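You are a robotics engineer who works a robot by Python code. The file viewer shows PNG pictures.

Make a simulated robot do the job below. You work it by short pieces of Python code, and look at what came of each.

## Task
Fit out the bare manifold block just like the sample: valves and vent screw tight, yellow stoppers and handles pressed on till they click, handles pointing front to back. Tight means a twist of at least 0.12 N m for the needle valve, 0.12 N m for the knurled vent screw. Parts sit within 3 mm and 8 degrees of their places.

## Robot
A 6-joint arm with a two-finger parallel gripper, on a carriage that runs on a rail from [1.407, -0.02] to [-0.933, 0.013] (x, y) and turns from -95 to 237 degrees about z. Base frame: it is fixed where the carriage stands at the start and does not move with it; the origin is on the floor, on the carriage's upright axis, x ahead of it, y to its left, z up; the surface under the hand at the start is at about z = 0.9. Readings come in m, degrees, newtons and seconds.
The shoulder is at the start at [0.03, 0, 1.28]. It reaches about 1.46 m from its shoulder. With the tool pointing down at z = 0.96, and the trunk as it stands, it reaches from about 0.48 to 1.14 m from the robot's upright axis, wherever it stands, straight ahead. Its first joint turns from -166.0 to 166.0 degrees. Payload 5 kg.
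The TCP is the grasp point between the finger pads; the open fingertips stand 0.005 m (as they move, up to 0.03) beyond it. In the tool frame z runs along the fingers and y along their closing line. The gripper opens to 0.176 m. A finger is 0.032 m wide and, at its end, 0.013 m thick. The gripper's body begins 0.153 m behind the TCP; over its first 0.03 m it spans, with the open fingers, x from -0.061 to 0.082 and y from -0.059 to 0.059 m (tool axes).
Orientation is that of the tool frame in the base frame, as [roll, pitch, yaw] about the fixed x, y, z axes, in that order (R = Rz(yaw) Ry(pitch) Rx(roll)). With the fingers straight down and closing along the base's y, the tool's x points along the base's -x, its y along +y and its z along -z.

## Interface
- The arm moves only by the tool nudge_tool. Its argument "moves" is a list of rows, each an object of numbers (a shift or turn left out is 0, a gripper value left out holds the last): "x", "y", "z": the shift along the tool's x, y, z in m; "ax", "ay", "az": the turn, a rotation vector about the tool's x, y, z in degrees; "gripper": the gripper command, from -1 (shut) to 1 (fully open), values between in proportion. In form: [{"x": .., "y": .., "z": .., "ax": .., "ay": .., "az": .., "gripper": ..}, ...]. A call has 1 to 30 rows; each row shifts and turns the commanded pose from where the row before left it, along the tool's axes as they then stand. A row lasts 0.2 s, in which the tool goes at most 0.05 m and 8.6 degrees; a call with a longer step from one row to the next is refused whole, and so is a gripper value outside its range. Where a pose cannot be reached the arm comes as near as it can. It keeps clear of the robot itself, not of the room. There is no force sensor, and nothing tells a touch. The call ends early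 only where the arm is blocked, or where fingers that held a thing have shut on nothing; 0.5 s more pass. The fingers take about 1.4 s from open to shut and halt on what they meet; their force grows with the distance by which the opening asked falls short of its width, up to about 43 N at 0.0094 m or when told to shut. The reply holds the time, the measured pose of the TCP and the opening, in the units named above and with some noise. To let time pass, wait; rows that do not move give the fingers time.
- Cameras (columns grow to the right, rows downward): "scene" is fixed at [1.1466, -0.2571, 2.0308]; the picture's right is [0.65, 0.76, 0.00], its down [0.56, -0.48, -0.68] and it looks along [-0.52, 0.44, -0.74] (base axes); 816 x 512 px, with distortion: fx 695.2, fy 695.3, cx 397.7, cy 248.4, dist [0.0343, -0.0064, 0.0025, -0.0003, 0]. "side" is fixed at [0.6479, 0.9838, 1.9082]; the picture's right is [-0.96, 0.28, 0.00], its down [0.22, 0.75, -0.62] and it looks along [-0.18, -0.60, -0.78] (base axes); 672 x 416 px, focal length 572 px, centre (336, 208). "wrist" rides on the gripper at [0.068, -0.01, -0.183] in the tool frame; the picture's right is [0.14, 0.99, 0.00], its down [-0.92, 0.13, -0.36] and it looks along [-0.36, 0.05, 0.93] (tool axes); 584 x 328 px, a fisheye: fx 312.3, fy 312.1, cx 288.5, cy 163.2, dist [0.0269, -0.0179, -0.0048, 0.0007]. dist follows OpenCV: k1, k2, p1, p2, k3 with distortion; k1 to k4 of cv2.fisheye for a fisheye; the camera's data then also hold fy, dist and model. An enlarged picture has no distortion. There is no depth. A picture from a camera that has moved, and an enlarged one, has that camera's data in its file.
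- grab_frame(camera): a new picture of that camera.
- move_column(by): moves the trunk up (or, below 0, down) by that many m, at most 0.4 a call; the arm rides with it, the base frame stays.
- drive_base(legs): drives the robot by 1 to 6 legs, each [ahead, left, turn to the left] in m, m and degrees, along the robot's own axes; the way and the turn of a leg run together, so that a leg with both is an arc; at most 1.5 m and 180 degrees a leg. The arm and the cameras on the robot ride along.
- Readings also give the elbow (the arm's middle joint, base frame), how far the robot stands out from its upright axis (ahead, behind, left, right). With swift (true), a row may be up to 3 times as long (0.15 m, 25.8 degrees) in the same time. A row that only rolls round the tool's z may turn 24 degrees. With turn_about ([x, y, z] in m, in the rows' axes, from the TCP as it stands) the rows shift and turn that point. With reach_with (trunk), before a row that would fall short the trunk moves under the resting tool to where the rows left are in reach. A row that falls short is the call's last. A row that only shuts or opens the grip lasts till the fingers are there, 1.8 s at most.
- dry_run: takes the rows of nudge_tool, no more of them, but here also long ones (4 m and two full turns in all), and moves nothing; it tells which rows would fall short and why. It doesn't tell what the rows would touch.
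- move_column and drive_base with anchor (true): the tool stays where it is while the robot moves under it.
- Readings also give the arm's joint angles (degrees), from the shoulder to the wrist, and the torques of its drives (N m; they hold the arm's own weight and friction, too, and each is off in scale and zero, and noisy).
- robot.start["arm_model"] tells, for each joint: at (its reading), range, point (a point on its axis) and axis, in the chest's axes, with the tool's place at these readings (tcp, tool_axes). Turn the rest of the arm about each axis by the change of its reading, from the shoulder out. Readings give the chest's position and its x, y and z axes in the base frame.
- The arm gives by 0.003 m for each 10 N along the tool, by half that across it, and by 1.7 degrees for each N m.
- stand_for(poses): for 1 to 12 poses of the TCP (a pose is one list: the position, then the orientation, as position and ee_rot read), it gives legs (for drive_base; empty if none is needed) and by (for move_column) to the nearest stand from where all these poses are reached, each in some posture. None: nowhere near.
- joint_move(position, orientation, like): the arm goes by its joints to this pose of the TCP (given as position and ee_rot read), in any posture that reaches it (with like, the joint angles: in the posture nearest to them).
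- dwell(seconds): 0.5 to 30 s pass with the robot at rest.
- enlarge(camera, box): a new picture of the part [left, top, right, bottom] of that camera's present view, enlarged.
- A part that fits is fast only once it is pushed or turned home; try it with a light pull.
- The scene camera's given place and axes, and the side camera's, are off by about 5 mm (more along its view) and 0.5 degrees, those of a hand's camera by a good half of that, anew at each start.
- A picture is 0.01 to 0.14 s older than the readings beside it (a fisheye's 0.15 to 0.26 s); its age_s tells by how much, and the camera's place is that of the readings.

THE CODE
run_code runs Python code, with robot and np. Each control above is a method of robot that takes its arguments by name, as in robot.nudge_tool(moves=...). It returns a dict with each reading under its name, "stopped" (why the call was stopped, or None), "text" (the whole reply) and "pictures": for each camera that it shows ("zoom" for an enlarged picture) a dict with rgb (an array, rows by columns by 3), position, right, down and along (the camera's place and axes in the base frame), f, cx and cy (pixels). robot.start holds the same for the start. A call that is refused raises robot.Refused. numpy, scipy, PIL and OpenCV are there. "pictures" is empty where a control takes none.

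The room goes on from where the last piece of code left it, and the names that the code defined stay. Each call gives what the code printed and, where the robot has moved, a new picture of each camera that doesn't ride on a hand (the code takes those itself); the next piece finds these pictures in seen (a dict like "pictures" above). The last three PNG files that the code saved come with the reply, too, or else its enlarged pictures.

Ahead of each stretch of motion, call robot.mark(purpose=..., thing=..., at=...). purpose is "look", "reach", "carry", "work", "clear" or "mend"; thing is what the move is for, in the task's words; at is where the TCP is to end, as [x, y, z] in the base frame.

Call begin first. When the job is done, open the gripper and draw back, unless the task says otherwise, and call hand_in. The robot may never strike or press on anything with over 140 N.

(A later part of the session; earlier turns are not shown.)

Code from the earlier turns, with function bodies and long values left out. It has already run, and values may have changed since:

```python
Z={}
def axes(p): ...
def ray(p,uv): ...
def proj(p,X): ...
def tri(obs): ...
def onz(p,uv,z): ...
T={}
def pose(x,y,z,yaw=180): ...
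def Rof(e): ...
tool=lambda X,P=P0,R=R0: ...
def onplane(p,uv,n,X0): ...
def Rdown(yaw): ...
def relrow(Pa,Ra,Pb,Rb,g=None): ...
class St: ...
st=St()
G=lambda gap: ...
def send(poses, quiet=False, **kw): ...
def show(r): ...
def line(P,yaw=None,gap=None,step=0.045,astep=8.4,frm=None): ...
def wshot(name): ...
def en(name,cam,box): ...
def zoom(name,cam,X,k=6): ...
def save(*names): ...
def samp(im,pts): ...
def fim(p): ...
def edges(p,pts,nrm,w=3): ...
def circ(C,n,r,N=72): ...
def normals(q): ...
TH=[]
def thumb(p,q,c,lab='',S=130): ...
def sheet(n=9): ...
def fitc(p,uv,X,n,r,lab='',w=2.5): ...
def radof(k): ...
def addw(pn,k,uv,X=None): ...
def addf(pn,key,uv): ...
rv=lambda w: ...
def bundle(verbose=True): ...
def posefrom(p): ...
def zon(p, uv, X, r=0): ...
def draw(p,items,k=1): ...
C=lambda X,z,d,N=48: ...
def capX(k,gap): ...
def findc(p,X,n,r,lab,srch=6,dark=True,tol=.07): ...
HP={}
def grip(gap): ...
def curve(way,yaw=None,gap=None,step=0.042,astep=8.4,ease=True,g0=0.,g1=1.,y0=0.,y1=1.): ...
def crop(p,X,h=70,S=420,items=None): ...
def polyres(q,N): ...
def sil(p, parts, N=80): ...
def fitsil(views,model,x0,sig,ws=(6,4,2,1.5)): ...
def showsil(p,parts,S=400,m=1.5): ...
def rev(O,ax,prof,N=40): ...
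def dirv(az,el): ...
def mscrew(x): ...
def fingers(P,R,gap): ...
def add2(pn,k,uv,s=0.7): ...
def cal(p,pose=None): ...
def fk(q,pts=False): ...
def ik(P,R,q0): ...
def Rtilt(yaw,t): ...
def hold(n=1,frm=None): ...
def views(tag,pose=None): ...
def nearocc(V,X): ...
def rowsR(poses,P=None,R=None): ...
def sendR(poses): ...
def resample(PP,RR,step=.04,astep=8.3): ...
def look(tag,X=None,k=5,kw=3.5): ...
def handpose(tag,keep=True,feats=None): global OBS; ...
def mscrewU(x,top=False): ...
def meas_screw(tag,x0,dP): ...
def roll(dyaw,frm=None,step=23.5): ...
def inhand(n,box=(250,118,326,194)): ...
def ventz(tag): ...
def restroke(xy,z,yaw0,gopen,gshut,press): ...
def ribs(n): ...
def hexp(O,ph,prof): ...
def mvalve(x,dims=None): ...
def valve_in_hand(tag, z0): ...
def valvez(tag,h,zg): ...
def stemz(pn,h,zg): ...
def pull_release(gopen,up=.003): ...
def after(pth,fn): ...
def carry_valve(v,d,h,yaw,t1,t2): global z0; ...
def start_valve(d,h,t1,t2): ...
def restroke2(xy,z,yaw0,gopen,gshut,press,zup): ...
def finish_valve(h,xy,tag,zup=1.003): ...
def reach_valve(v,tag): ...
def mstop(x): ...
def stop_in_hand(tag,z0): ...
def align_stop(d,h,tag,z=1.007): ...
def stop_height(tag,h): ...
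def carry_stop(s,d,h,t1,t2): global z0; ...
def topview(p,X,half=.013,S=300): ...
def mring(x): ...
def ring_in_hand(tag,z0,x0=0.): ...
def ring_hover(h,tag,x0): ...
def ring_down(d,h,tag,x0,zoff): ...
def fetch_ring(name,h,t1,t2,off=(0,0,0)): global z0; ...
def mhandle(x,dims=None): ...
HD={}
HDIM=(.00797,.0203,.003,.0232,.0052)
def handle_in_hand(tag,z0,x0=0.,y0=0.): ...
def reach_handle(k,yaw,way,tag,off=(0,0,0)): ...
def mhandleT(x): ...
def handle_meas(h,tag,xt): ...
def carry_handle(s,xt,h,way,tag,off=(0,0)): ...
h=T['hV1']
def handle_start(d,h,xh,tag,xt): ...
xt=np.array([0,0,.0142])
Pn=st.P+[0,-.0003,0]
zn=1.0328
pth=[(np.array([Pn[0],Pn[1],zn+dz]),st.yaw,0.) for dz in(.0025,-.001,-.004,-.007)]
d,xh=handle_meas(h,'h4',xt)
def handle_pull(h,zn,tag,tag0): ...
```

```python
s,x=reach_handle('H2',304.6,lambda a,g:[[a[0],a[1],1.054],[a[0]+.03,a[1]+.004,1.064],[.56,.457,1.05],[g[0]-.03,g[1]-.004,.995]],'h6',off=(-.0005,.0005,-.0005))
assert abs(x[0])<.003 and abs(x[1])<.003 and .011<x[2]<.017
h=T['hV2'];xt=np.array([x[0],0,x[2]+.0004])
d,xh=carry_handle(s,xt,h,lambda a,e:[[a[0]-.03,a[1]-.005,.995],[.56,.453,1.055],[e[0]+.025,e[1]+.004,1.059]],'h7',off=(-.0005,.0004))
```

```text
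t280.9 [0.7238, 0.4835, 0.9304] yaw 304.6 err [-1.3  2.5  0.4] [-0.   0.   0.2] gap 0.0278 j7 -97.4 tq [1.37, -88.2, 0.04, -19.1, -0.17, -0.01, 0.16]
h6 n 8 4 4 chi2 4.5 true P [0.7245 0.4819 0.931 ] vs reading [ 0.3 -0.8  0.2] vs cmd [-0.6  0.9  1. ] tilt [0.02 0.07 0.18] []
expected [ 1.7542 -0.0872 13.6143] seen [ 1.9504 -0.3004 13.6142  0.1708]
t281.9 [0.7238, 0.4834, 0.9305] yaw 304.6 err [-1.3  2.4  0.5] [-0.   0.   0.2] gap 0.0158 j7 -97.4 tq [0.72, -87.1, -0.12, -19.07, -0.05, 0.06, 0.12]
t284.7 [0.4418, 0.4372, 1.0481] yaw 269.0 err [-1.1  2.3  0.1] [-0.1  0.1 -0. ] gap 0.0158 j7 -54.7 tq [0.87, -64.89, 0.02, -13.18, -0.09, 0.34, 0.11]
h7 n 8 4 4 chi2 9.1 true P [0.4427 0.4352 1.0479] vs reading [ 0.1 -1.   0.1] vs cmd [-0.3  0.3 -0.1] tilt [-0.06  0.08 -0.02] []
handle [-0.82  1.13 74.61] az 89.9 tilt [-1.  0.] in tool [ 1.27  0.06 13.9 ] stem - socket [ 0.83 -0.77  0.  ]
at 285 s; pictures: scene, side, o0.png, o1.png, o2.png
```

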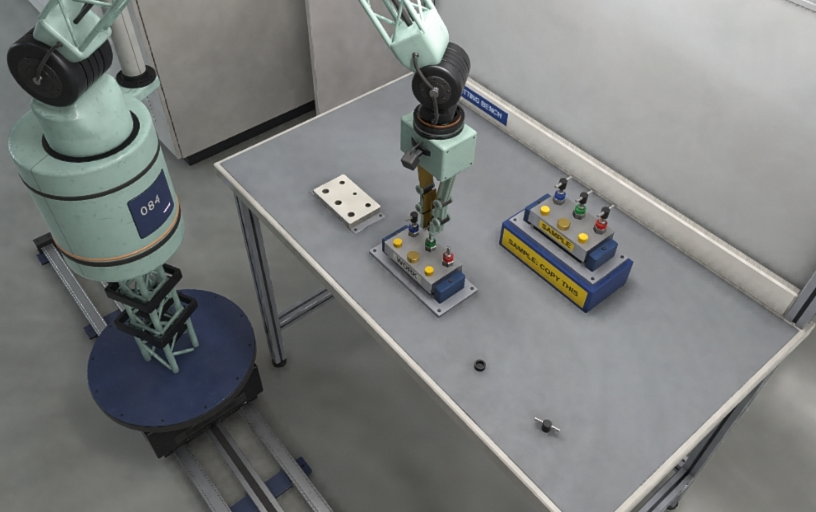

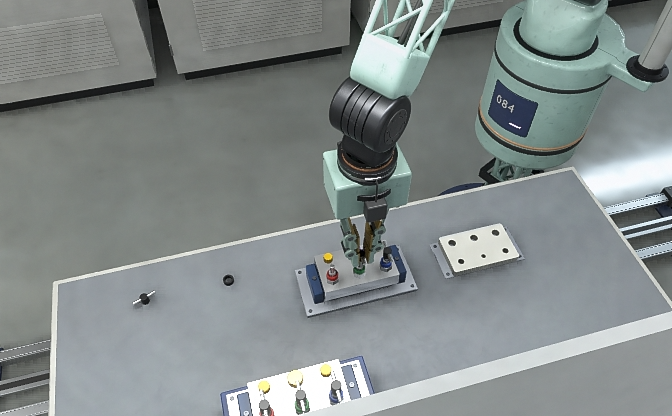

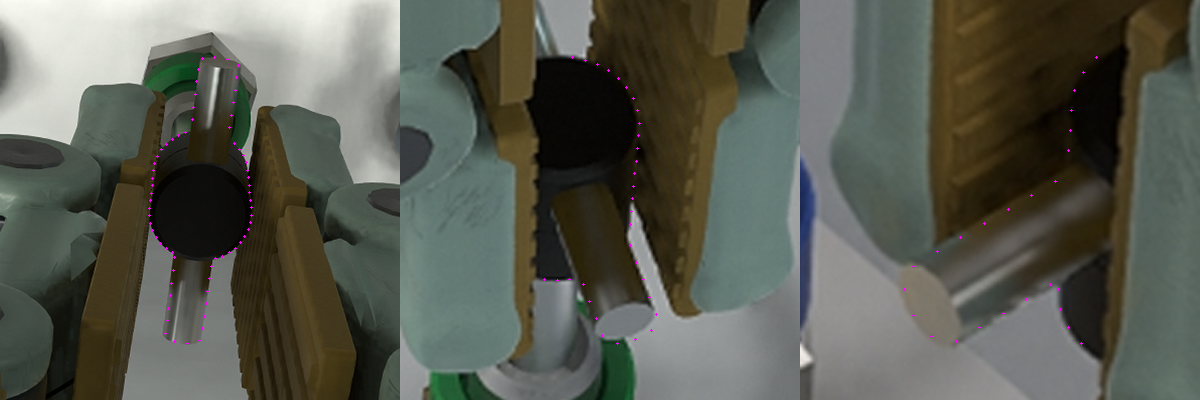

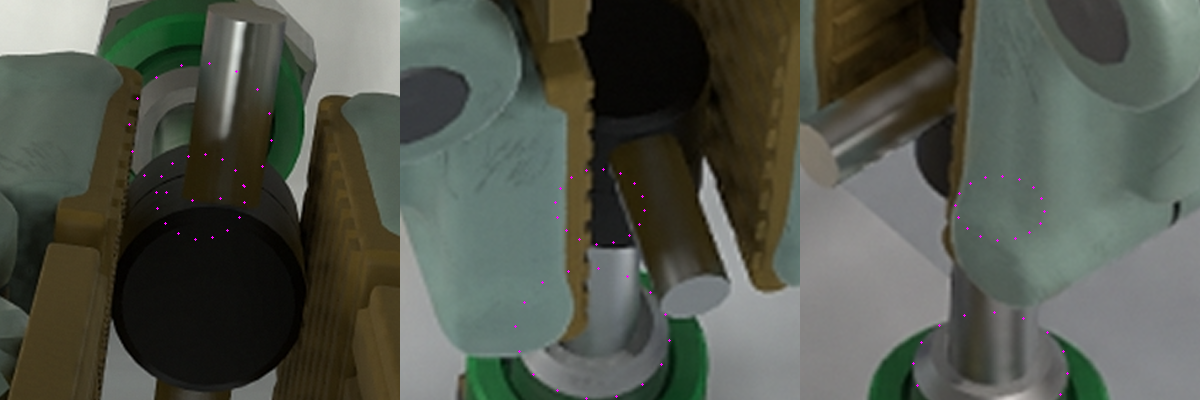

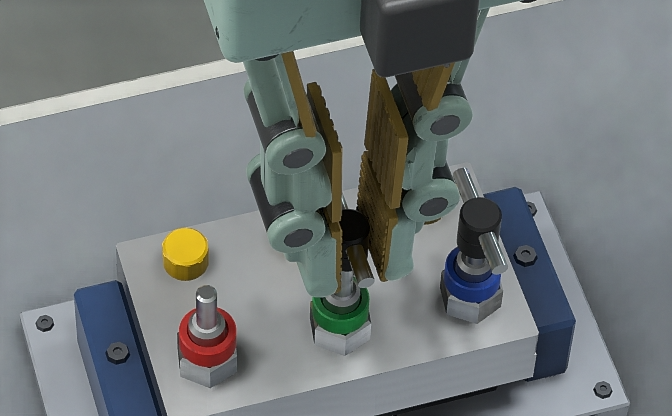

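```python
def handle_fit(h,d,xh,t0,t1,t2,t3):
    P,R=HP[t0];xt=(xh[:3]-P)@R;zoff=P[2]-st.P[2];zn=h[2]+.0602+xt[2]-zoff;print('neutral',zn)
    d,xh=handle_start(d,h,xh,t1,xt);assert np.abs(d).max()<.0007 and xh[2]-h[2]<.0692
    robot.mark(purpose='work',thing='handle',at=[float(h[0]),float(h[1]),1.034])
    Pn=st.P+d*.7;pth=[(np.array([Pn[0],Pn[1],zn+dz]),st.yaw,0.) for dz in(.0025,-.001,-.004,-.007)];send(pth+hold(1,pth[-1]))
    d,xh=handle_meas(h,t2,xt);assert xh[2]-h[2]<.0609
    return handle_pull(h,zn,t3,t2),zn,xt
ok,zn,xt=handle_fit(h,d,xh,'h7','h8','h9','h10');print(ok)
```

```text
neutral 1.0335894478580696
t286.0 [0.4428, 0.4347, 1.0399] yaw 269.0 err [-1.   0.6  0.5] [-0.1  0.  -0. ] gap 0.0158 j7 -54.7 tq [1.75, -66.18, -0.79, -13.45, -0.33, 0.19, 0.24]
h8 n 8 4 4 chi2 7.8 true P [0.4435 0.4343 1.0402] vs reading [ 0.9 -0.3 -0.1] vs cmd [-0.2  0.2  0.8] tilt [-0.07  0.    0.01] []
handle [ 0.06  0.24 66.91] az 89.9 tilt [-0.8  0. ] in tool [ 1.29  0.03 13.92] stem - socket [-0.05  0.03  0.  ]
t287.1 [0.444, 0.4348, 1.0324] yaw 269.0 err [0.3 0.6 5.8] [-0.1  0.  -0. ] gap 0.0158 j7 -54.7 tq [-0.44, -52.52, 0.14, -11.07, -0.14, -0.48, 0.19]
h9 n 8 4 4 chi2 5.8 true P [0.4434 0.4343 1.0335] vs reading [ 0.1 -0.6  0.4] vs cmd [-0.3  0.1  6.9] tilt [-0.09 -0.04 -0.02] []
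handle [-0.05  0.22 60.23] az 90.0 tilt [-0.9  0. ] in tool [ 1.29  0.04 13.87] stem - socket [0.07 0.09 0.  ]
t287.9 [0.4434, 0.4351, 1.0369] yaw 269.0 err [-0.3  0.9  1.1] [ 0.   0.1 -0. ] gap 0.0158 j7 -55.0 tq [2.29, -64.28, 0.79, -14.71, -0.56, -0.2, 0.14]
h10 n 8 4 4 chi2 9.1 true P [0.4435 0.4341 1.0367] vs reading [ 0.8 -1.   0.3] vs cmd [-0.2 -0.1  0.9] tilt [ 0.03  0.06 -0.04] []
rose in pull, mm 3.23
False
at 288 s; pictures: scene, side, o0.png, o1.png, o2.png
```

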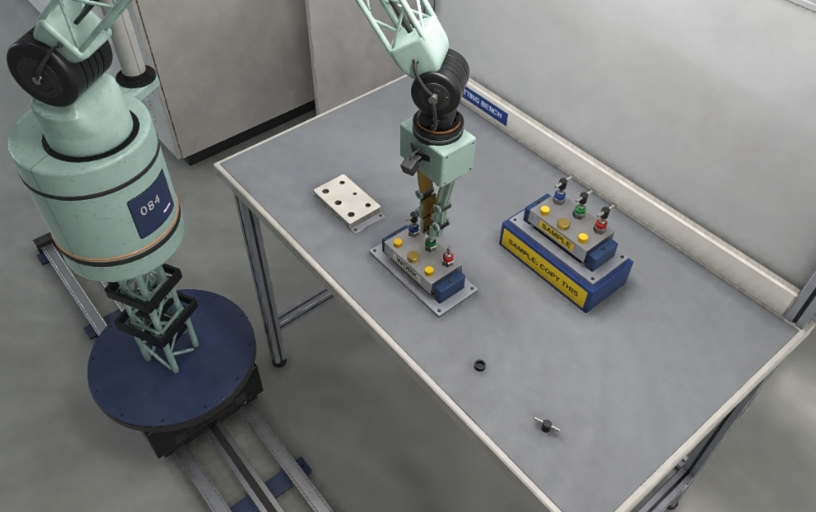

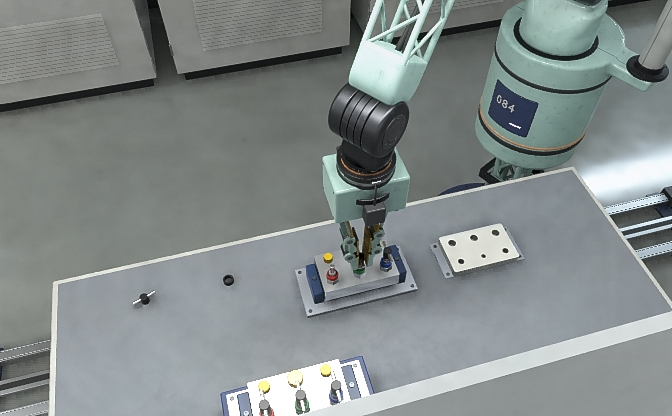

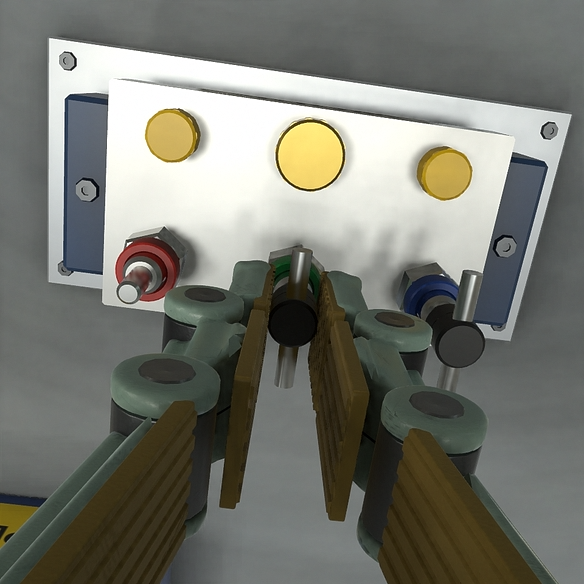

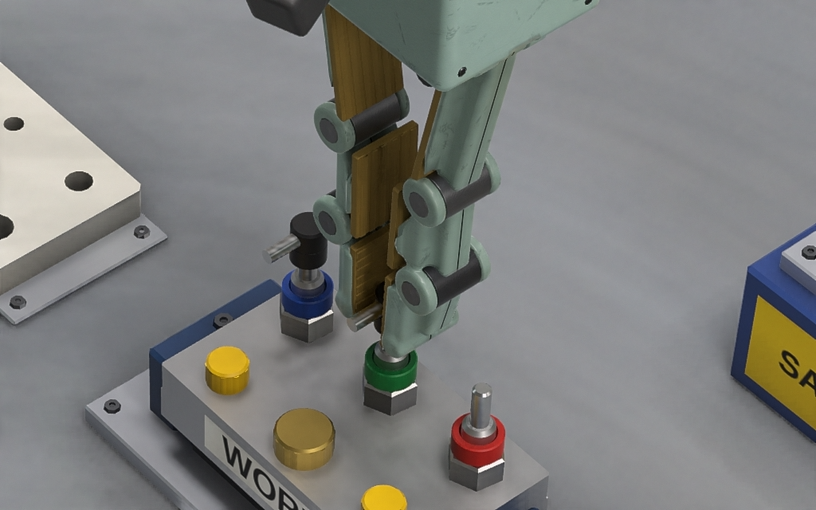

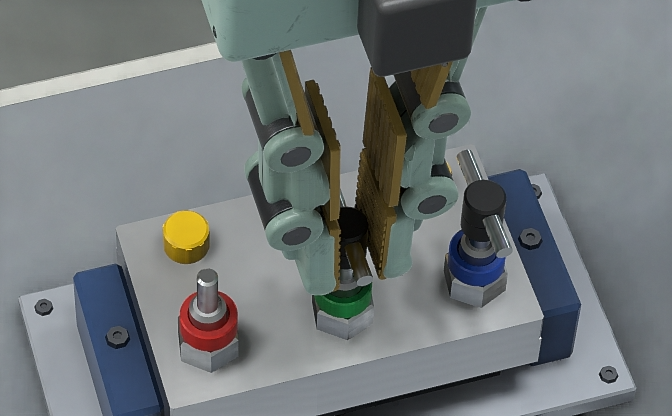

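```python
def handle_again(h,xt,t0,t1,t2,t3,zoff):
    Pn=st.P.copy();pth=[(np.array([Pn[0],Pn[1],z]),st.yaw,0.) for z in(1.044,1.051)];send(pth+hold(2,pth[-1]))
    d,xh=handle_meas(h,t0,xt);assert np.abs(d).max()<.002
    return handle_fit(h,d,xh,t0,t1,t2,t3,zoff)
def handle_fit(h,d,xh,t0,t1,t2,t3,zoff):
    P,R=HP[t0];xt=(xh[:3]-P)@R;zn=h[2]+.0602+xt[2]-zoff;print('neutral',zn)
    d,xh=handle_start(d,h,xh,t1,xt);assert np.abs(d).max()<.0007 and xh[2]-h[2]<.0692
    robot.mark(purpose='work',thing='handle',at=[float(h[0]),float(h[1]),1.034])
    Pn=st.P+d*.7;pth=[(np.array([Pn[0],Pn[1],zn+dz]),st.yaw,0.) for dz in(.0025,-.001,-.0045,-.008)];send(pth+hold(1,pth[-1]))
    d,xh=handle_meas(h,t2,xt);assert xh[2]-h[2]<.0609
    return handle_pull(h,zn,t3,t2),zn,xt
ok,zn,xt=handle_again(h,xt,'h11','h12','h13','h14',.0009);print(ok)
```

```text
t288.8 [0.4433, 0.4348, 1.0523] yaw 269.0 err [-0.4  0.6  1.3] [-0.1  0.1 -0. ] gap 0.0158 j7 -54.8 tq [-0.07, -66.06, -0.25, -14.8, -0.23, -0.07, 0.27]
h11 n 8 4 4 chi2 12.2 true P [0.4439 0.4341 1.0519] vs reading [ 1.1 -0.9 -0.4] vs cmd [ 0.2 -0.1  0.9] tilt [-0.04  0.03 -0.  ] []
handle [ 0.44 -0.06 78.75] az 89.9 tilt [-0.8  0.1] in tool [ 1.34  0.01 13.77] stem - socket [-0.42  0.34  0.  ]
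neutral 1.0324433290345565
t290.1 [0.442, 0.4362, 1.0397] yaw 269.0 err [-1.3  1.7  1.4] [-0.1  0.  -0. ] gap 0.0158 j7 -54.7 tq [0.88, -63.69, -0.14, -14.36, -0.13, 0.14, 0.09]
h12 n 8 4 4 chi2 9.5 true P [0.4431 0.4344 1.0394] vs reading [ 0.7 -1.  -0.3] vs cmd [-0.2 -0.1  1.1] tilt [-0.07 -0.05 -0.02] []
handle [-0.31  0.35 66.14] az 89.8 tilt [-1. -0.] in tool [ 1.29  0.03 13.84] stem - socket [ 0.3  -0.01  0.  ]
t291.2 [0.4438, 0.4362, 1.0334] yaw 269.0 err [0.3 1.7 9. ] [-0.1  0.1 -0. ] gap 0.0158 j7 -54.6 tq [0.27, -50.01, -0.35, -10.05, -0.07, -0.69, 0.07]
h13 n 8 4 4 chi2 8.3 true P [0.4434 0.4344 1.0335] vs reading [-0.6 -0.8 -0.1] vs cmd [-0.1 -0.1  9.1] tilt [-0.11  0.05  0.  ] []
handle [-0.11  0.29 60.29] az 90.0 tilt [-1. -0.] in tool [ 1.31  0.06 13.84] stem - socket [0.1  0.05 0.  ]
t291.9 [0.4438, 0.4361, 1.0335] yaw 269.0 err [ 0.3  1.6 -1.1] [-0.1  0.1 -0. ] gap 0.0158 j7 -54.7 tq [0.59, -69.47, -1.1, -16.47, -0.21, 0.56, 0.09]
h14 n 8 4 4 chi2 8.2 true P [0.4434 0.4343 1.0335] vs reading [-0.6 -0.8 -0.1] vs cmd [-0.1 -0.2 -1.1] tilt [-0.07  0.05  0.  ] []
rose in pull, mm 0.03
t292.8 [0.4418, 0.4375, 1.0331] yaw 269.0 err [-1.7  3.   0.7] [-0.1  0.1 -0. ] gap 0.0279 j7 -54.6 tq [0.03, -65.54, 0.31, -14.28, -0.15, 0.02, 0.14]
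True
at 293 s; pictures: scene, side, o0.png, o1.png, o2.png
```

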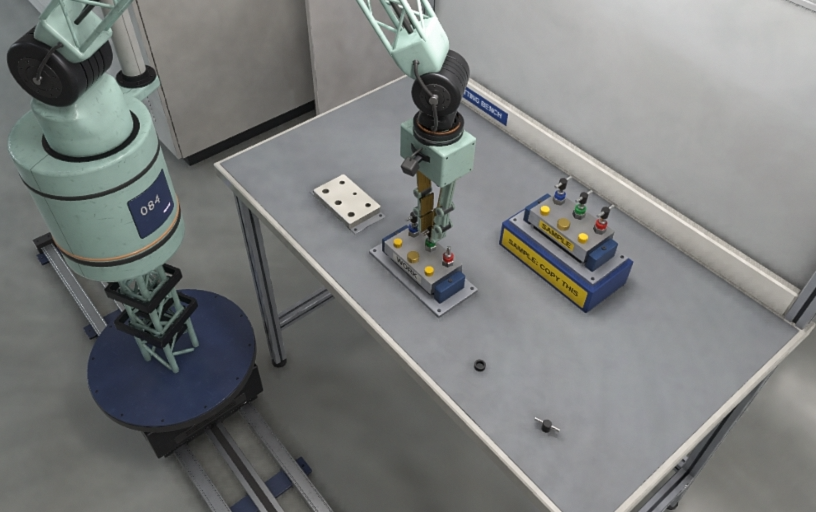

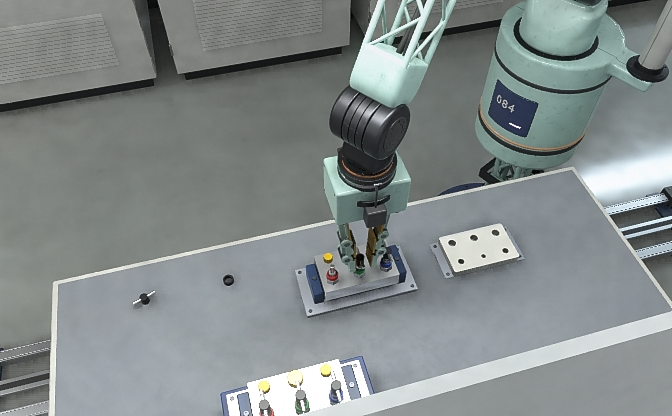

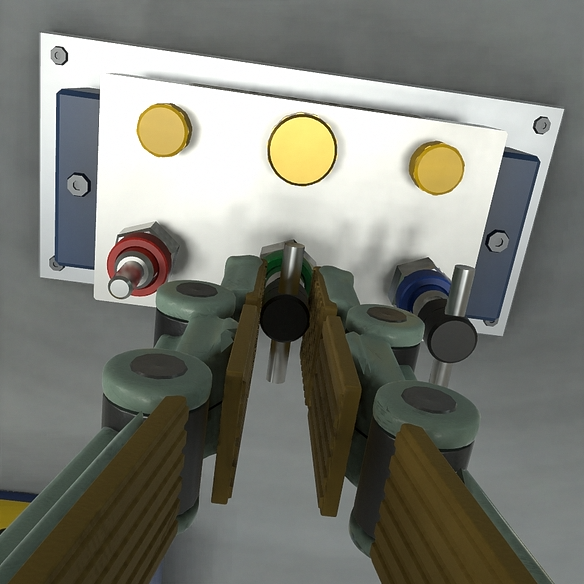

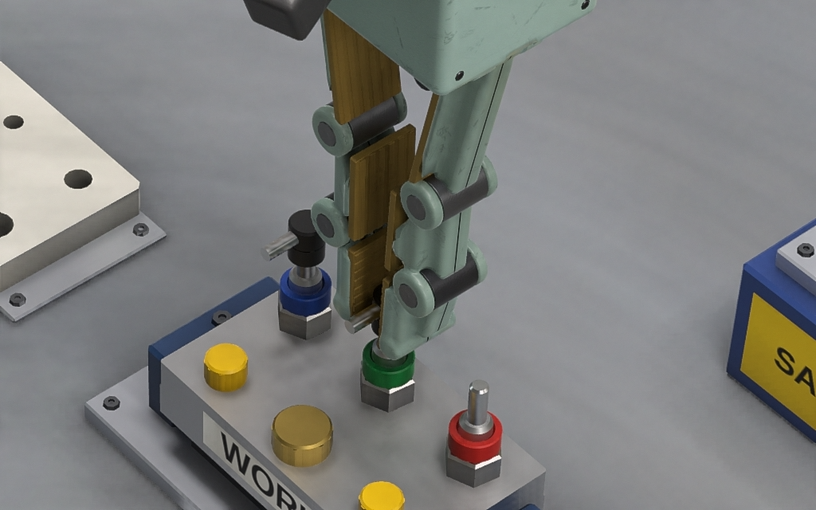

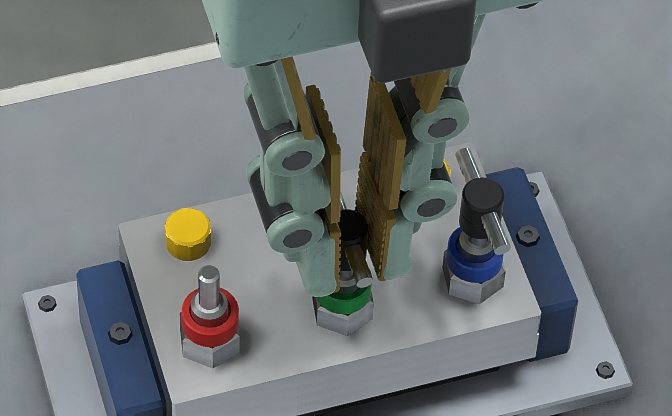

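```python
s,x=reach_handle('H3',198,lambda a,g:[[a[0],a[1],1.054],[a[0]+.03,a[1]-.005,1.064],[.58,.405,1.05],[g[0]-.035,g[1]+.008,.995]],'h15',off=(0,0,-.0008))
assert abs(x[0])<.003 and abs(x[1])<.003 and .011<x[2]<.017
h=T['hV3'];xt=np.array([x[0],0,x[2]+.0004])
d,xh=carry_handle(s,xt,h,lambda a,e:[[a[0]-.035,a[1]+.009,.993],[.60,.405,1.053],[e[0]+.025,e[1]-.006,1.058]],'h16',off=(-.0003,-.0002))
```

```text
t296.7 [0.86, 0.3381, 0.9295] yaw 198.0 err [ 0.6  0.3 -0.2] [ 0.  -0.1  0. ] gap 0.028 j7 -0.6 tq [1.5, -92.61, -1.04, -21.44, -0.21, 0.29, 0.21]
h15 n 0 0 0 chi2 0.0 true P [0.8603 0.3389 0.9301] vs reading [0. 0. 0.] vs cmd [1.  1.1 0.4] tilt [ 0.   -0.1   0.04] []
expected [ 1.3011 -0.7281 12.693 ] seen [ 1.3011 -0.7281 12.693   0.    ]
t297.8 [0.86, 0.3379, 0.9296] yaw 198.0 err [ 0.6  0.1 -0.1] [ 0.  -0.1  0. ] gap 0.0161 j7 -0.6 tq [-1.01, -92.73, -1.23, -20.12, 0.05, 0.09, -0.14]
t301.2 [0.4971, 0.4344, 1.0475] yaw 269.0 err [-0.1  1.4 -0.5] [0.2 0.3 0.1] gap 0.0161 j7 -57.7 tq [0.87, -70.37, -1.62, -16.47, -0.24, 0.35, -0.01]
h16 n 8 4 4 chi2 16.3 true P [0.4983 0.4329 1.0474] vs reading [ 0.7 -1.5  0.3] vs cmd [ 1.1 -0.1 -0.6] tilt [0.21 0.26 0.14] []
handle [ 0.75  0.65 74.64] az 91.3 tilt [-0.5  0.1] in tool [ 0.4   0.02 13.37] stem - socket [-0.72 -0.49  0.  ]
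at 301 s; pictures: scene, side, o0.png, o1.png, o2.png
```

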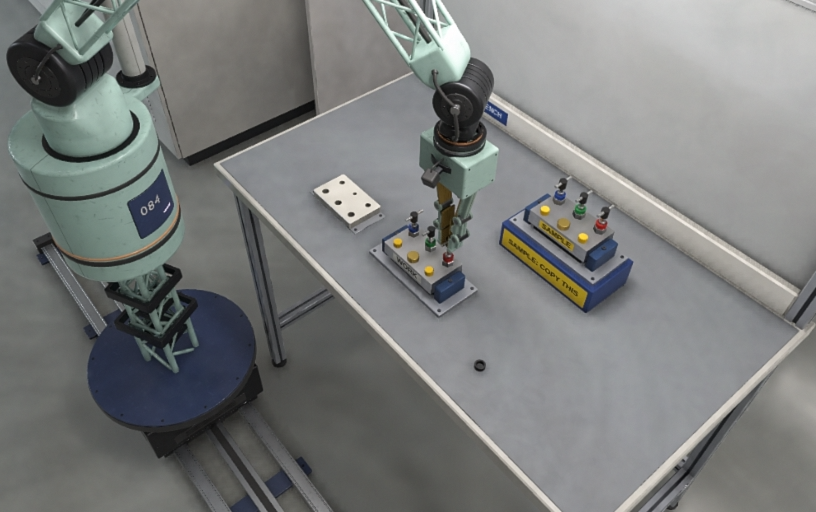

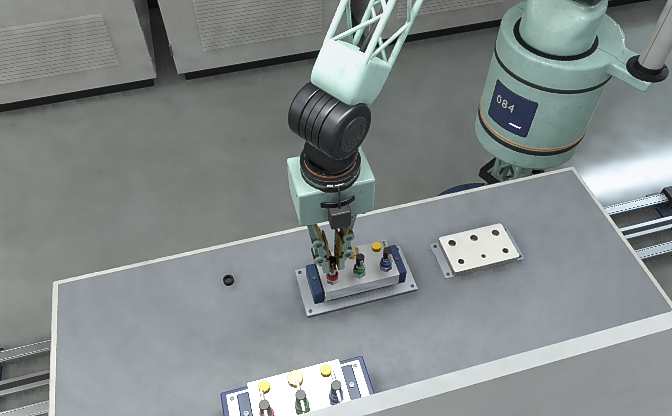

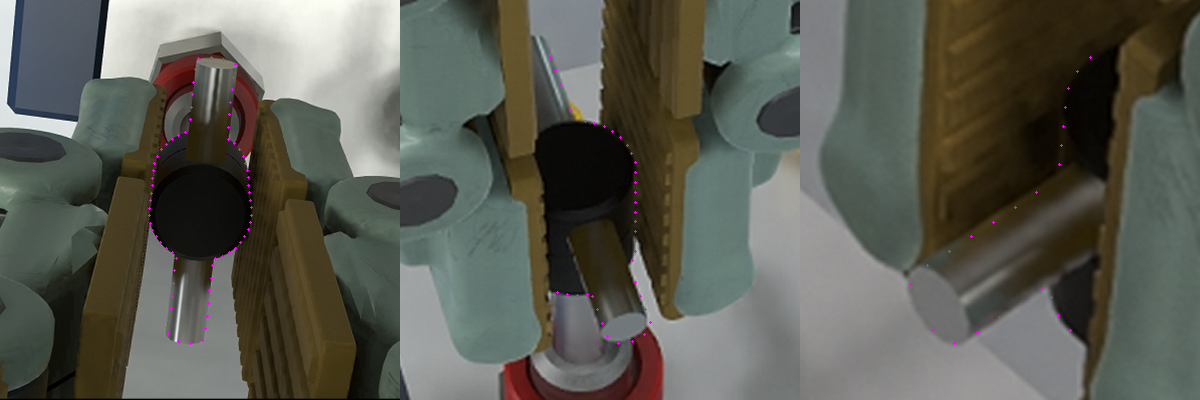

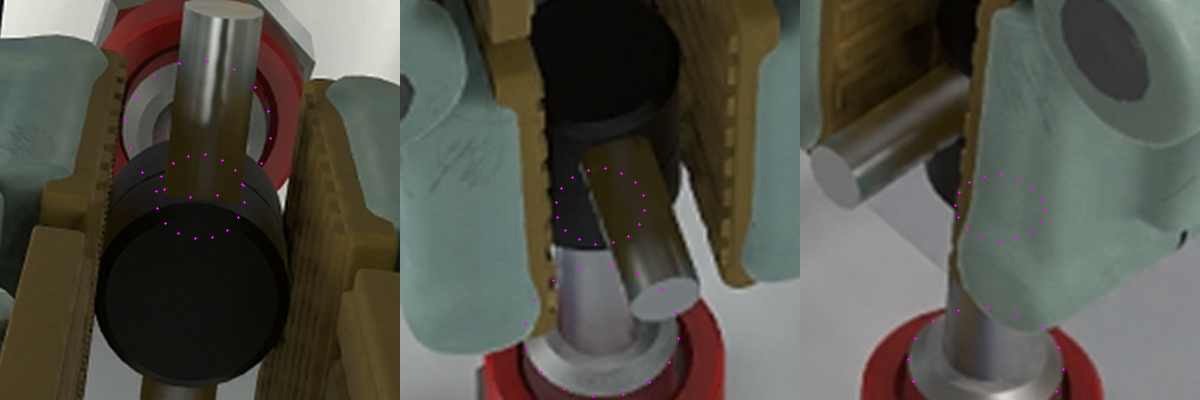

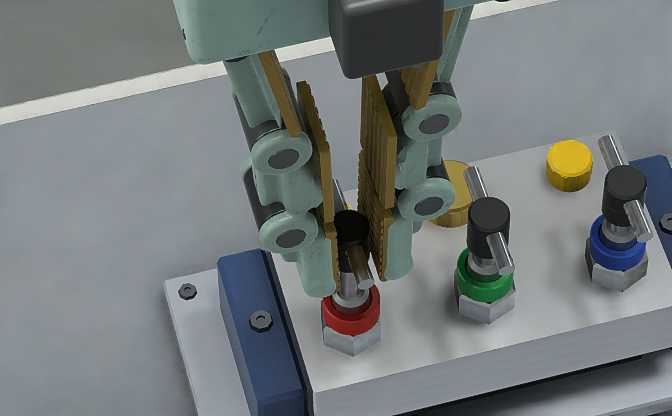

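```python
P,R=HP['h16'];xt=(xh[:3]-P)@R;Pn=st.P+d;drop=xh[2]-h[2]-.066
pth=[(Pn+[0,0,-drop*f],267.2,0.) for f in(.2,.4,.7,1)];send(pth+hold(2,pth[-1]));d,xh=handle_meas(h,'h17',xt)
assert np.abs(d).max()<.0007 and xh[2]-h[2]<.0692
zoff=float(np.clip(HP['h17'][0][2]-st.P[2],0,.0008));zn=h[2]+.0602+xt[2]-zoff;print(zoff,zn)
robot.mark(purpose='work',thing='handle',at=[float(h[0]),float(h[1]),1.033])
Pn=st.P+d*.7;pth=[(np.array([Pn[0],Pn[1],zn+dz]),st.yaw,0.) for dz in(.0025,-.001,-.0045,-.008)];send(pth+hold(1,pth[-1]))
d,xh=handle_meas(h,'h18',xt);assert xh[2]-h[2]<.0609
print(handle_pull(h,zn,'h19','h18'))
```

```text
t302.5 [0.497, 0.433, 1.042] yaw 267.2 err [0.5 0.5 2.6] [0.  0.1 0.2] gap 0.0161 j7 -55.7 tq [1.39, -69.15, 1.09, -15.3, -0.2, 0.2, -0.02]
h17 n 8 4 4 chi2 12.9 true P [0.4974 0.4323 1.0406] vs reading [ 1.2 -0.4 -0.2] vs cmd [ 1.  -0.3  1.3] tilt [0.07 0.07 0.19] []
handle [-0.07 -0.07 67.9 ] az 87.3 tilt [-0.6  0. ] in tool [ 0.42 -0.01 13.35] stem - socket [0.08 0.27 0.  ]
0.0008 1.0321446259176479
t303.6 [0.4977, 0.4342, 1.0332] yaw 267.2 err [1.2 1.5 9.1] [-0.1 -0.2  0.2] gap 0.0161 j7 -55.2 tq [-3.71, -55.79, 0.54, -13.75, 1.22, -0.53, -0.14]
h18 n 8 4 4 chi2 12.1 true P [0.4974 0.4326 1.033 ] vs reading [ 0.6 -1.1 -0.3] vs cmd [ 0.8 -0.1  8.9] tilt [-0.04 -0.15  0.16] []
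handle [-0.06  0.26 60.4 ] az 87.3 tilt [-0.6 -0.1] in tool [ 0.43 -0.01 13.26] stem - socket [ 0.05 -0.03  0.  ]
t304.4 [0.4969, 0.433, 1.035] yaw 267.2 err [0.4 0.3 0.7] [-0.  -0.2  0.2] gap 0.0161 j7 -55.4 tq [-2.21, -69.04, 0.07, -15.51, 0.7, 0.25, 0.06]
h19 n 8 4 4 chi2 7.3 true P [0.4972 0.4327 1.0353] vs reading [-0.2  0.   0.2] vs cmd [ 0.7 -0.   0.9] tilt [-0.02 -0.2   0.22] []
rose in pull, mm 2.23
False
at 304 s; pictures: scene, side, o0.png, o1.png, o2.png
```

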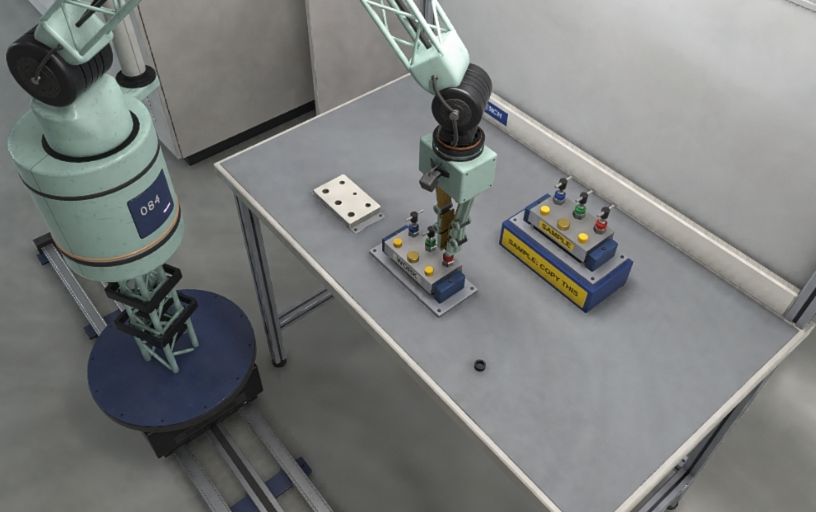

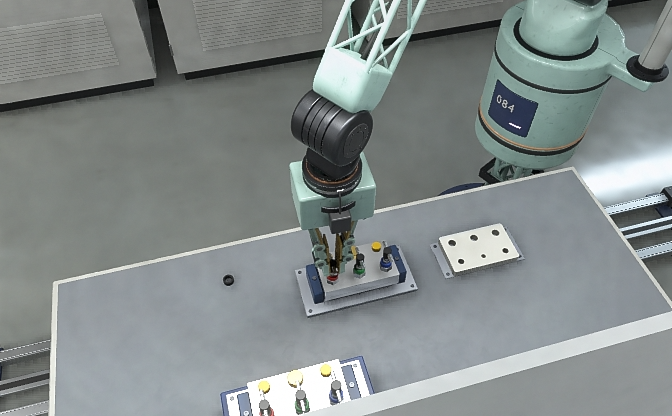

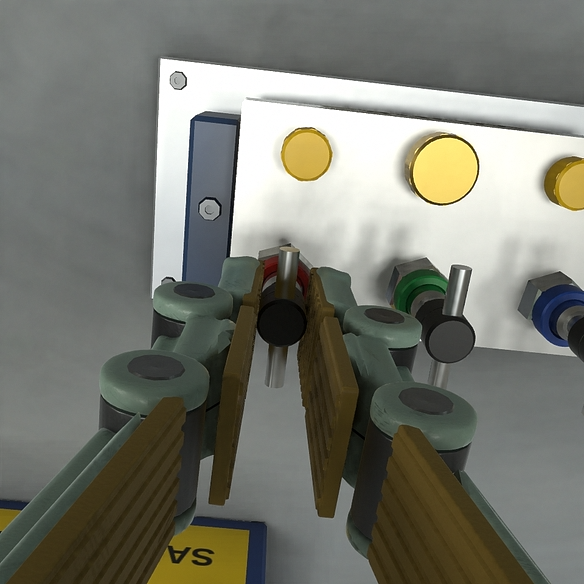

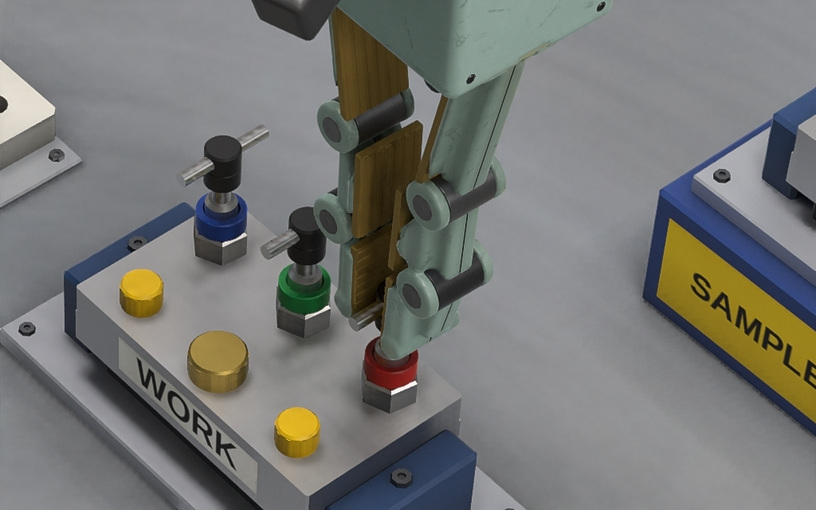

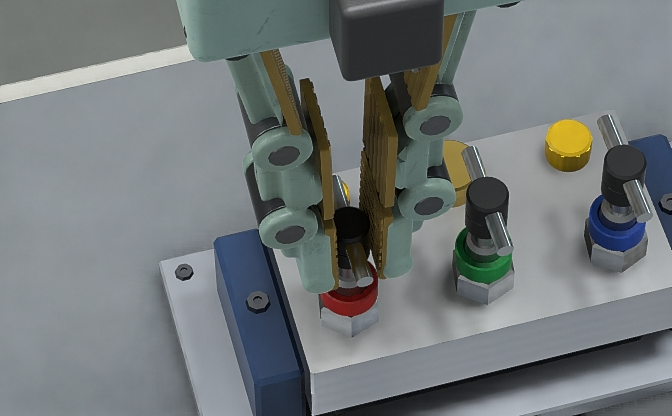

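```python
st.yaw=268.3
ok,zn,xt=handle_again(h,xt,'h20','h21','h22','h23',.0009);print(ok)
```

```text
t305.4 [0.4958, 0.4339, 1.0527] yaw 268.3 err [-0.7  1.2  1.7] [-0.1 -0.1  0. ] gap 0.0161 j7 -56.4 tq [0.13, -67.47, -0.6, -15.43, -0.17, 0.23, 0.1]
h20 n 8 4 4 chi2 13.1 true P [0.497  0.4331 1.0525] vs reading [ 1.  -1.1 -0.2] vs cmd [0.4 0.3 1.5] tilt [-0.06 -0.08  0.05] []
handle [-0.49  0.65 79.87] az 90.6 tilt [-0.7 -0. ] in tool [ 0.46 -0.01 13.25] stem - socket [ 0.49 -0.39  0.  ]
neutral 1.0319280664887442
t306.7 [0.4967, 0.4335, 1.0386] yaw 268.3 err [-0.3  1.2  1.5] [-0.1  0.  -0. ] gap 0.0161 j7 -56.3 tq [-1.1, -69.45, -0.72, -14.57, 0.16, 0.48, -0.04]
h21 n 8 4 4 chi2 6.5 true P [0.4972 0.4327 1.0384] vs reading [ 0.5 -0.3 -0. ] vs cmd [0.2 0.4 1.2] tilt [-0.1   0.01  0.09] []
handle [-0.38  0.36 65.86] az 90.4 tilt [-0.9 -0. ] in tool [ 0.41  0.07 13.15] stem - socket [ 0.36 -0.03  0.  ]
t307.8 [0.4971, 0.4338, 1.0329] yaw 268.3 err [-0.2  1.5  9. ] [-0.1 -0.1  0. ] gap 0.0161 j7 -56.4 tq [-0.25, -54.31, 0.13, -12.46, 0.26, -0.44, -0.02]
h22 n 8 4 4 chi2 12.8 true P [0.4974 0.4326 1.033 ] vs reading [ 0.3 -1.3  0.1] vs cmd [0.1 0.3 9.1] tilt [-0.06 -0.08  0.11] []
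handle [-0.11  0.13 60.38] az 88.3 tilt [-0.  0.] in tool [ 0.52  0.02 13.27] stem - socket [ 0.11 -0.12  0.  ]
t308.5 [0.4971, 0.4338, 1.0329] yaw 268.3 err [-0.2  1.5 -1.2] [-0.1  0.  -0. ] gap 0.0161 j7 -56.4 tq [0.91, -70.34, -0.29, -15.21, -0.32, 0.17, 0.3]
h23 n 8 4 4 chi2 13.4 true P [0.4974 0.4326 1.0331] vs reading [ 0.4 -1.3  0.1] vs cmd [ 0.2  0.3 -1.1] tilt [-0.05  0.01  0.1 ] []
rose in pull, mm 0.04
t309.3 [0.4972, 0.4339, 1.0331] yaw 268.3 err [-0.1  1.6  1.2] [-0.1 -0.1  0. ] gap 0.0274 j7 -56.4 tq [1.46, -67.17, -0.2, -17.23, -0.19, 0.17, 0.09]
True
at 309 s; pictures: scene, side, o0.png, o1.png, o2.png
```

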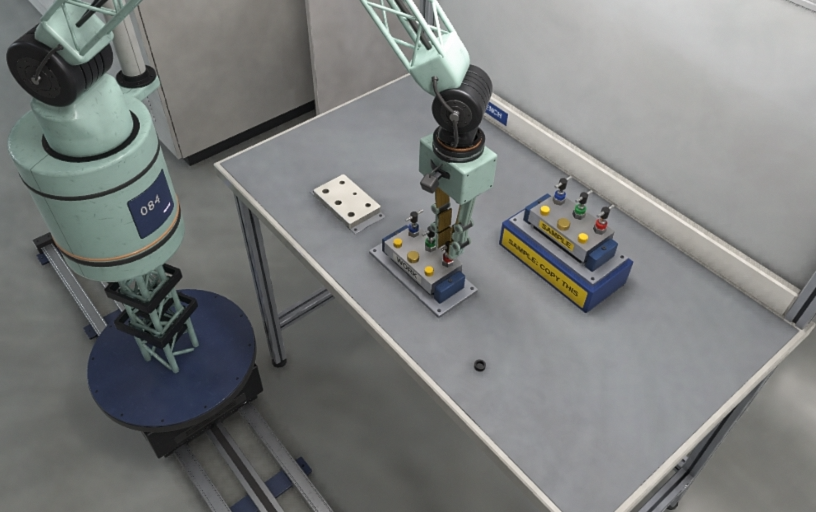

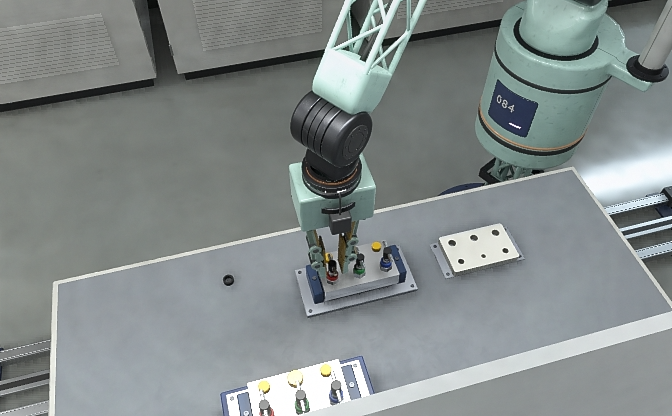

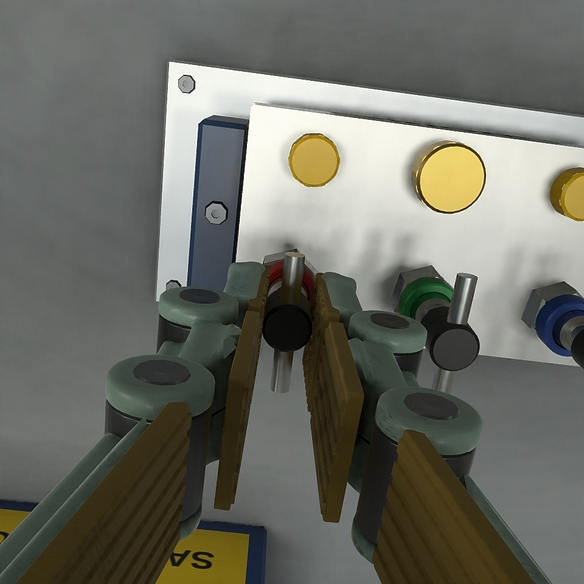

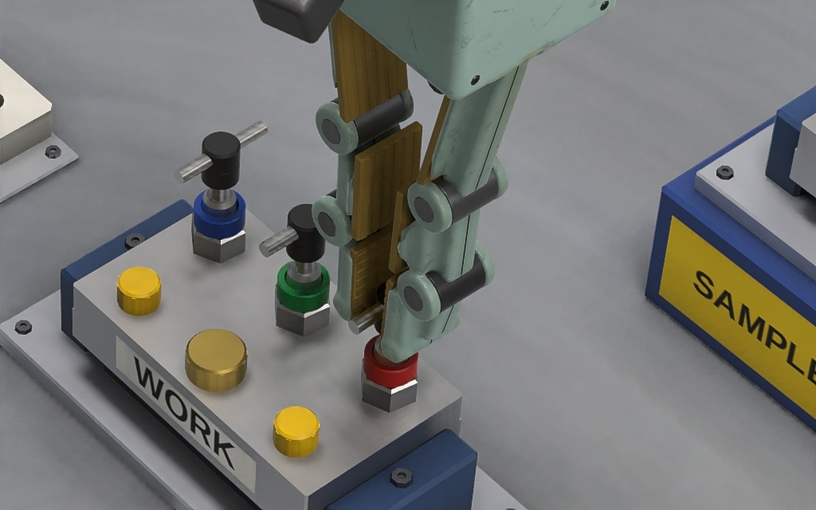

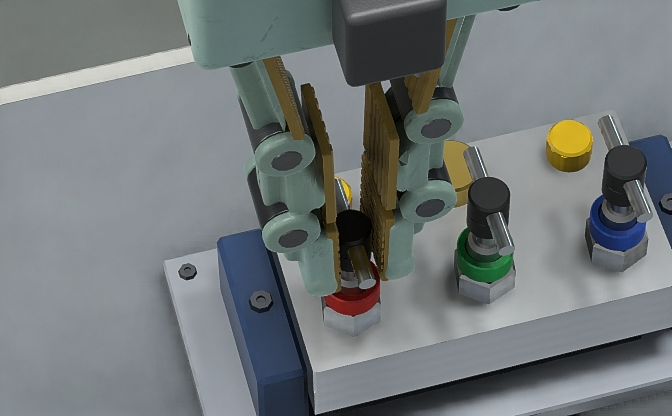

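```python
a=st.P.copy();robot.mark(purpose='clear',thing='manifold block',at=[0.40,0.41,1.17])
pth=curve([[a[0],a[1],1.062],[a[0]-.02,a[1]-.004,1.11],[.40,.41,1.17]],gap=.176,g0=.45,g1=.8);send(pth+hold(4,pth[-1]))
Xb=[.443,.415,.985];zoom('sc_f','scene',Xb,6);zoom('sd_f','side',Xb,6);zoom('w_f','wrist',Xb,3);zoom('sc_fs','scene',[.617,.662,1.055],6)
V=[cal('sc_f'),cal('sd_f')];ims=[]
for k in('hV1','hV2','hV3'):
    hh=T[k];x=fitsil(V,lambda x:mhandle(x,HDIM),[hh[0],hh[1],hh[2]+.0603,89],[.001,.001,.001,3],ws=(4,3,2,1.5));print('handle',k,np.round((x[:3]-hh)*1000,2),round(x[3],1));ims.append(showsil(V[0],mhandle(x,HDIM),200))
    x=fitsil(V,mring,[hh[0],hh[1],hh[2]+.0241,.01097,.0103],[.0005,.0005,.001,1e-5,1e-5],ws=(3,2,1.5));print('ring',k,np.round((x[:3]-hh)*1000,2));ims.append(showsil(V[0],mring(x),200))
for k in('hS1','hS2'):
    hh=T[k];x=fitsil(V,mstop,[hh[0],hh[1],hh[2]+.012,.0091,.0124],[.001,.001,.001,1e-5,1e-5],ws=(4,3,2,1.5));print('stopper',k,np.round((x[:3]-hh)*1000,2))
hh=T['hX'];x=fitsil(V,lambda x:mscrewU(x)[:1],[hh[0],hh[1],hh[2]+.012,0,0],[.001,.001,.001,.02,.02],ws=(4,3,2,1.5));print('vent',np.round((x[:3]-hh)*1000,2))
VS=[cal('sc_fs'),cal('sd_sample')]
for k in('sS1','sS2'): print('sample',k,fitsil(VS,mstop,list(T[k]+[0,0,.001])+[.0091,.0124],[.001,.001,.001,1e-5,1e-5],ws=(4,3,2,1.5))[:3])
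print('sample ring',fitsil(VS[:1],mring,[*T['sH2'][:2],1.0535,.01097,.0103],[.0001,.0001,.001,1e-5,1e-5],ws=(3,2,1.5))[:3],'handle',HD['sH2'][:4])
print('block row direction',np.degrees(np.arctan2(*(T['hV3']-T['hV1'])[1::-1])))
save(np.vstack([Z['sc_f']['rgb'],Z['sc_fs']['rgb']]),'sd_f','w_f')
```

```text
t311.4 [0.4018, 0.411, 1.1699] yaw 268.3 err [ 1.8  1.  -0.1] [ 0.1 -0.2 -0.1] gap 0.1759 j7 -53.7 tq [0.94, -56.48, 0.1, -16.95, -0.06, 0.25, -0.08]
handle hV1 [-0.   -0.04 60.17] 90.5
ring hV1 [ 0.27 -0.02 24.14]
handle hV2 [ 0.01 -0.08 60.19] 90.2
ring hV2 [ 0.18 -0.23 24.11]
handle hV3 [-0.01 -0.08 60.16] 90.9
ring hV3 [-0.29  0.09 24.08]
stopper hS1 [-0.02 -0.04 11.67]
stopper hS2 [ 0.03 -0.07 11.64]
vent [-0.11 -0.05 11.64]
sample sS1 [0.5667 0.6339 1.0411]
sample sS2 [0.6667 0.6324 1.0411]
sample ring [0.6173 0.68   1.0539] handle [ 0.6173  0.68    1.0898 88.7527]
block row direction -0.8809432259334903
at 311 s; pictures: scene, side, o0.png, o1.png, o2.png
```

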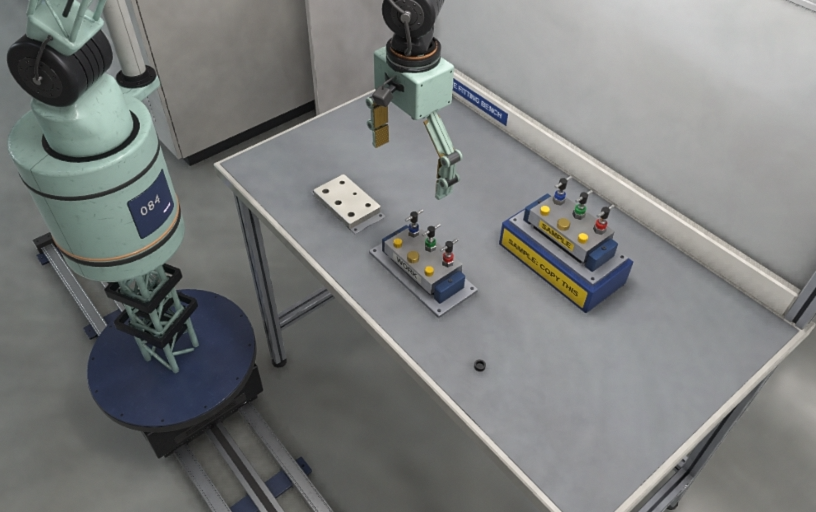

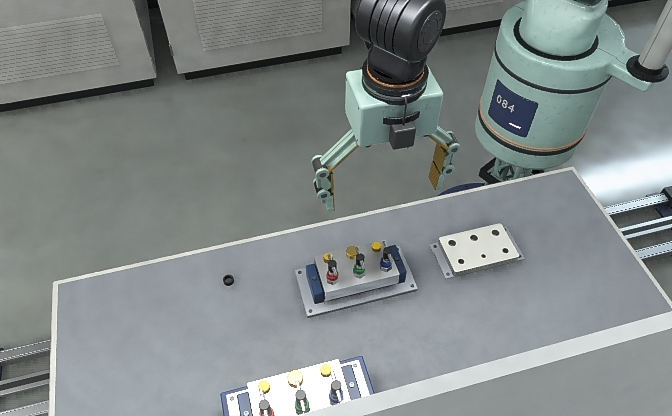

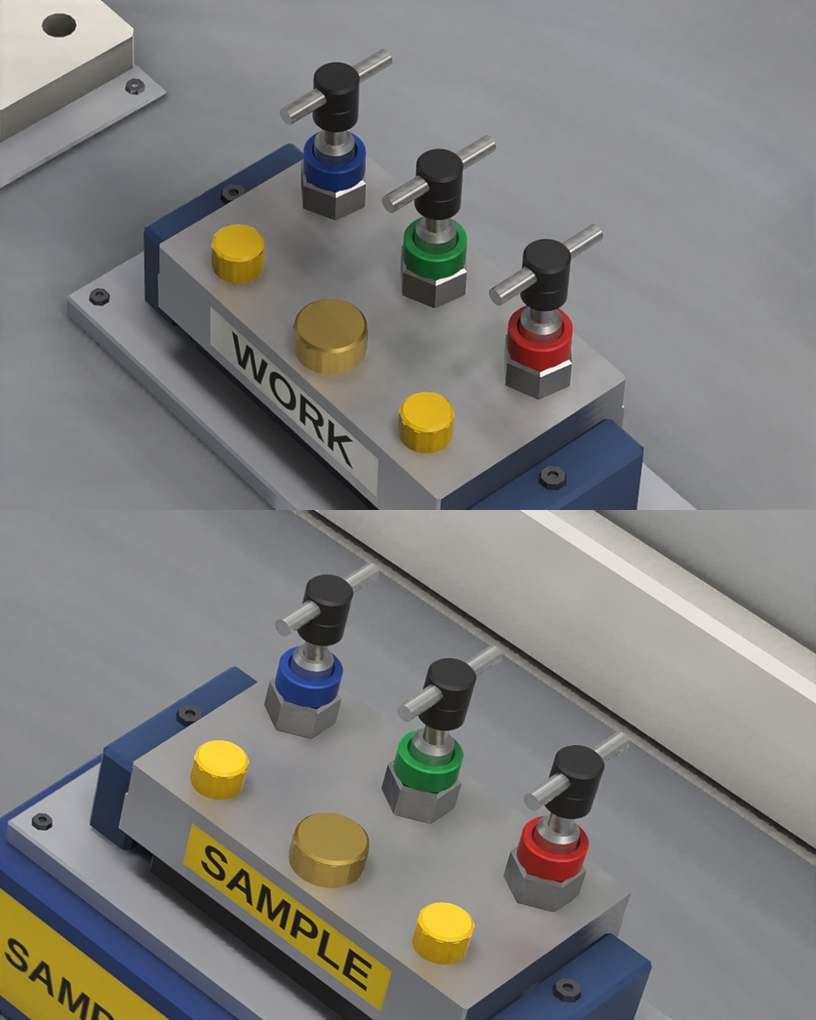

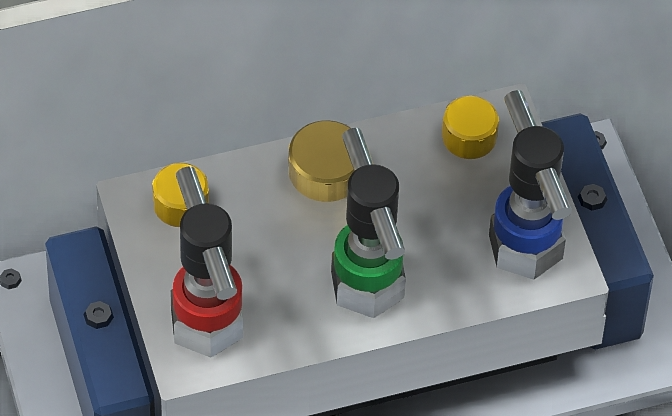

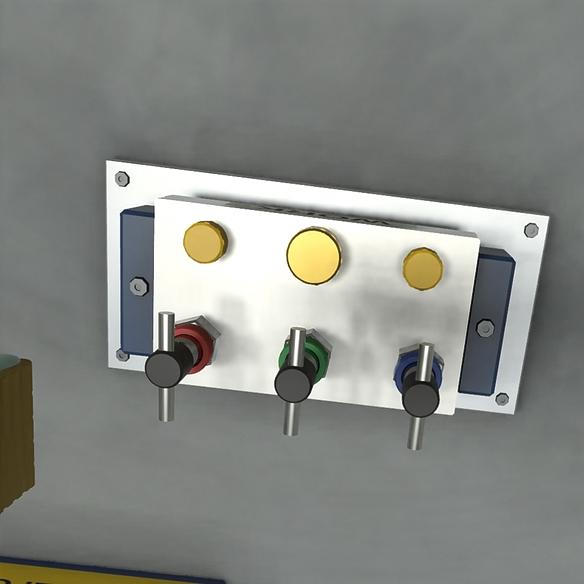

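Request:
hand_in()

```text
Handed in.
```

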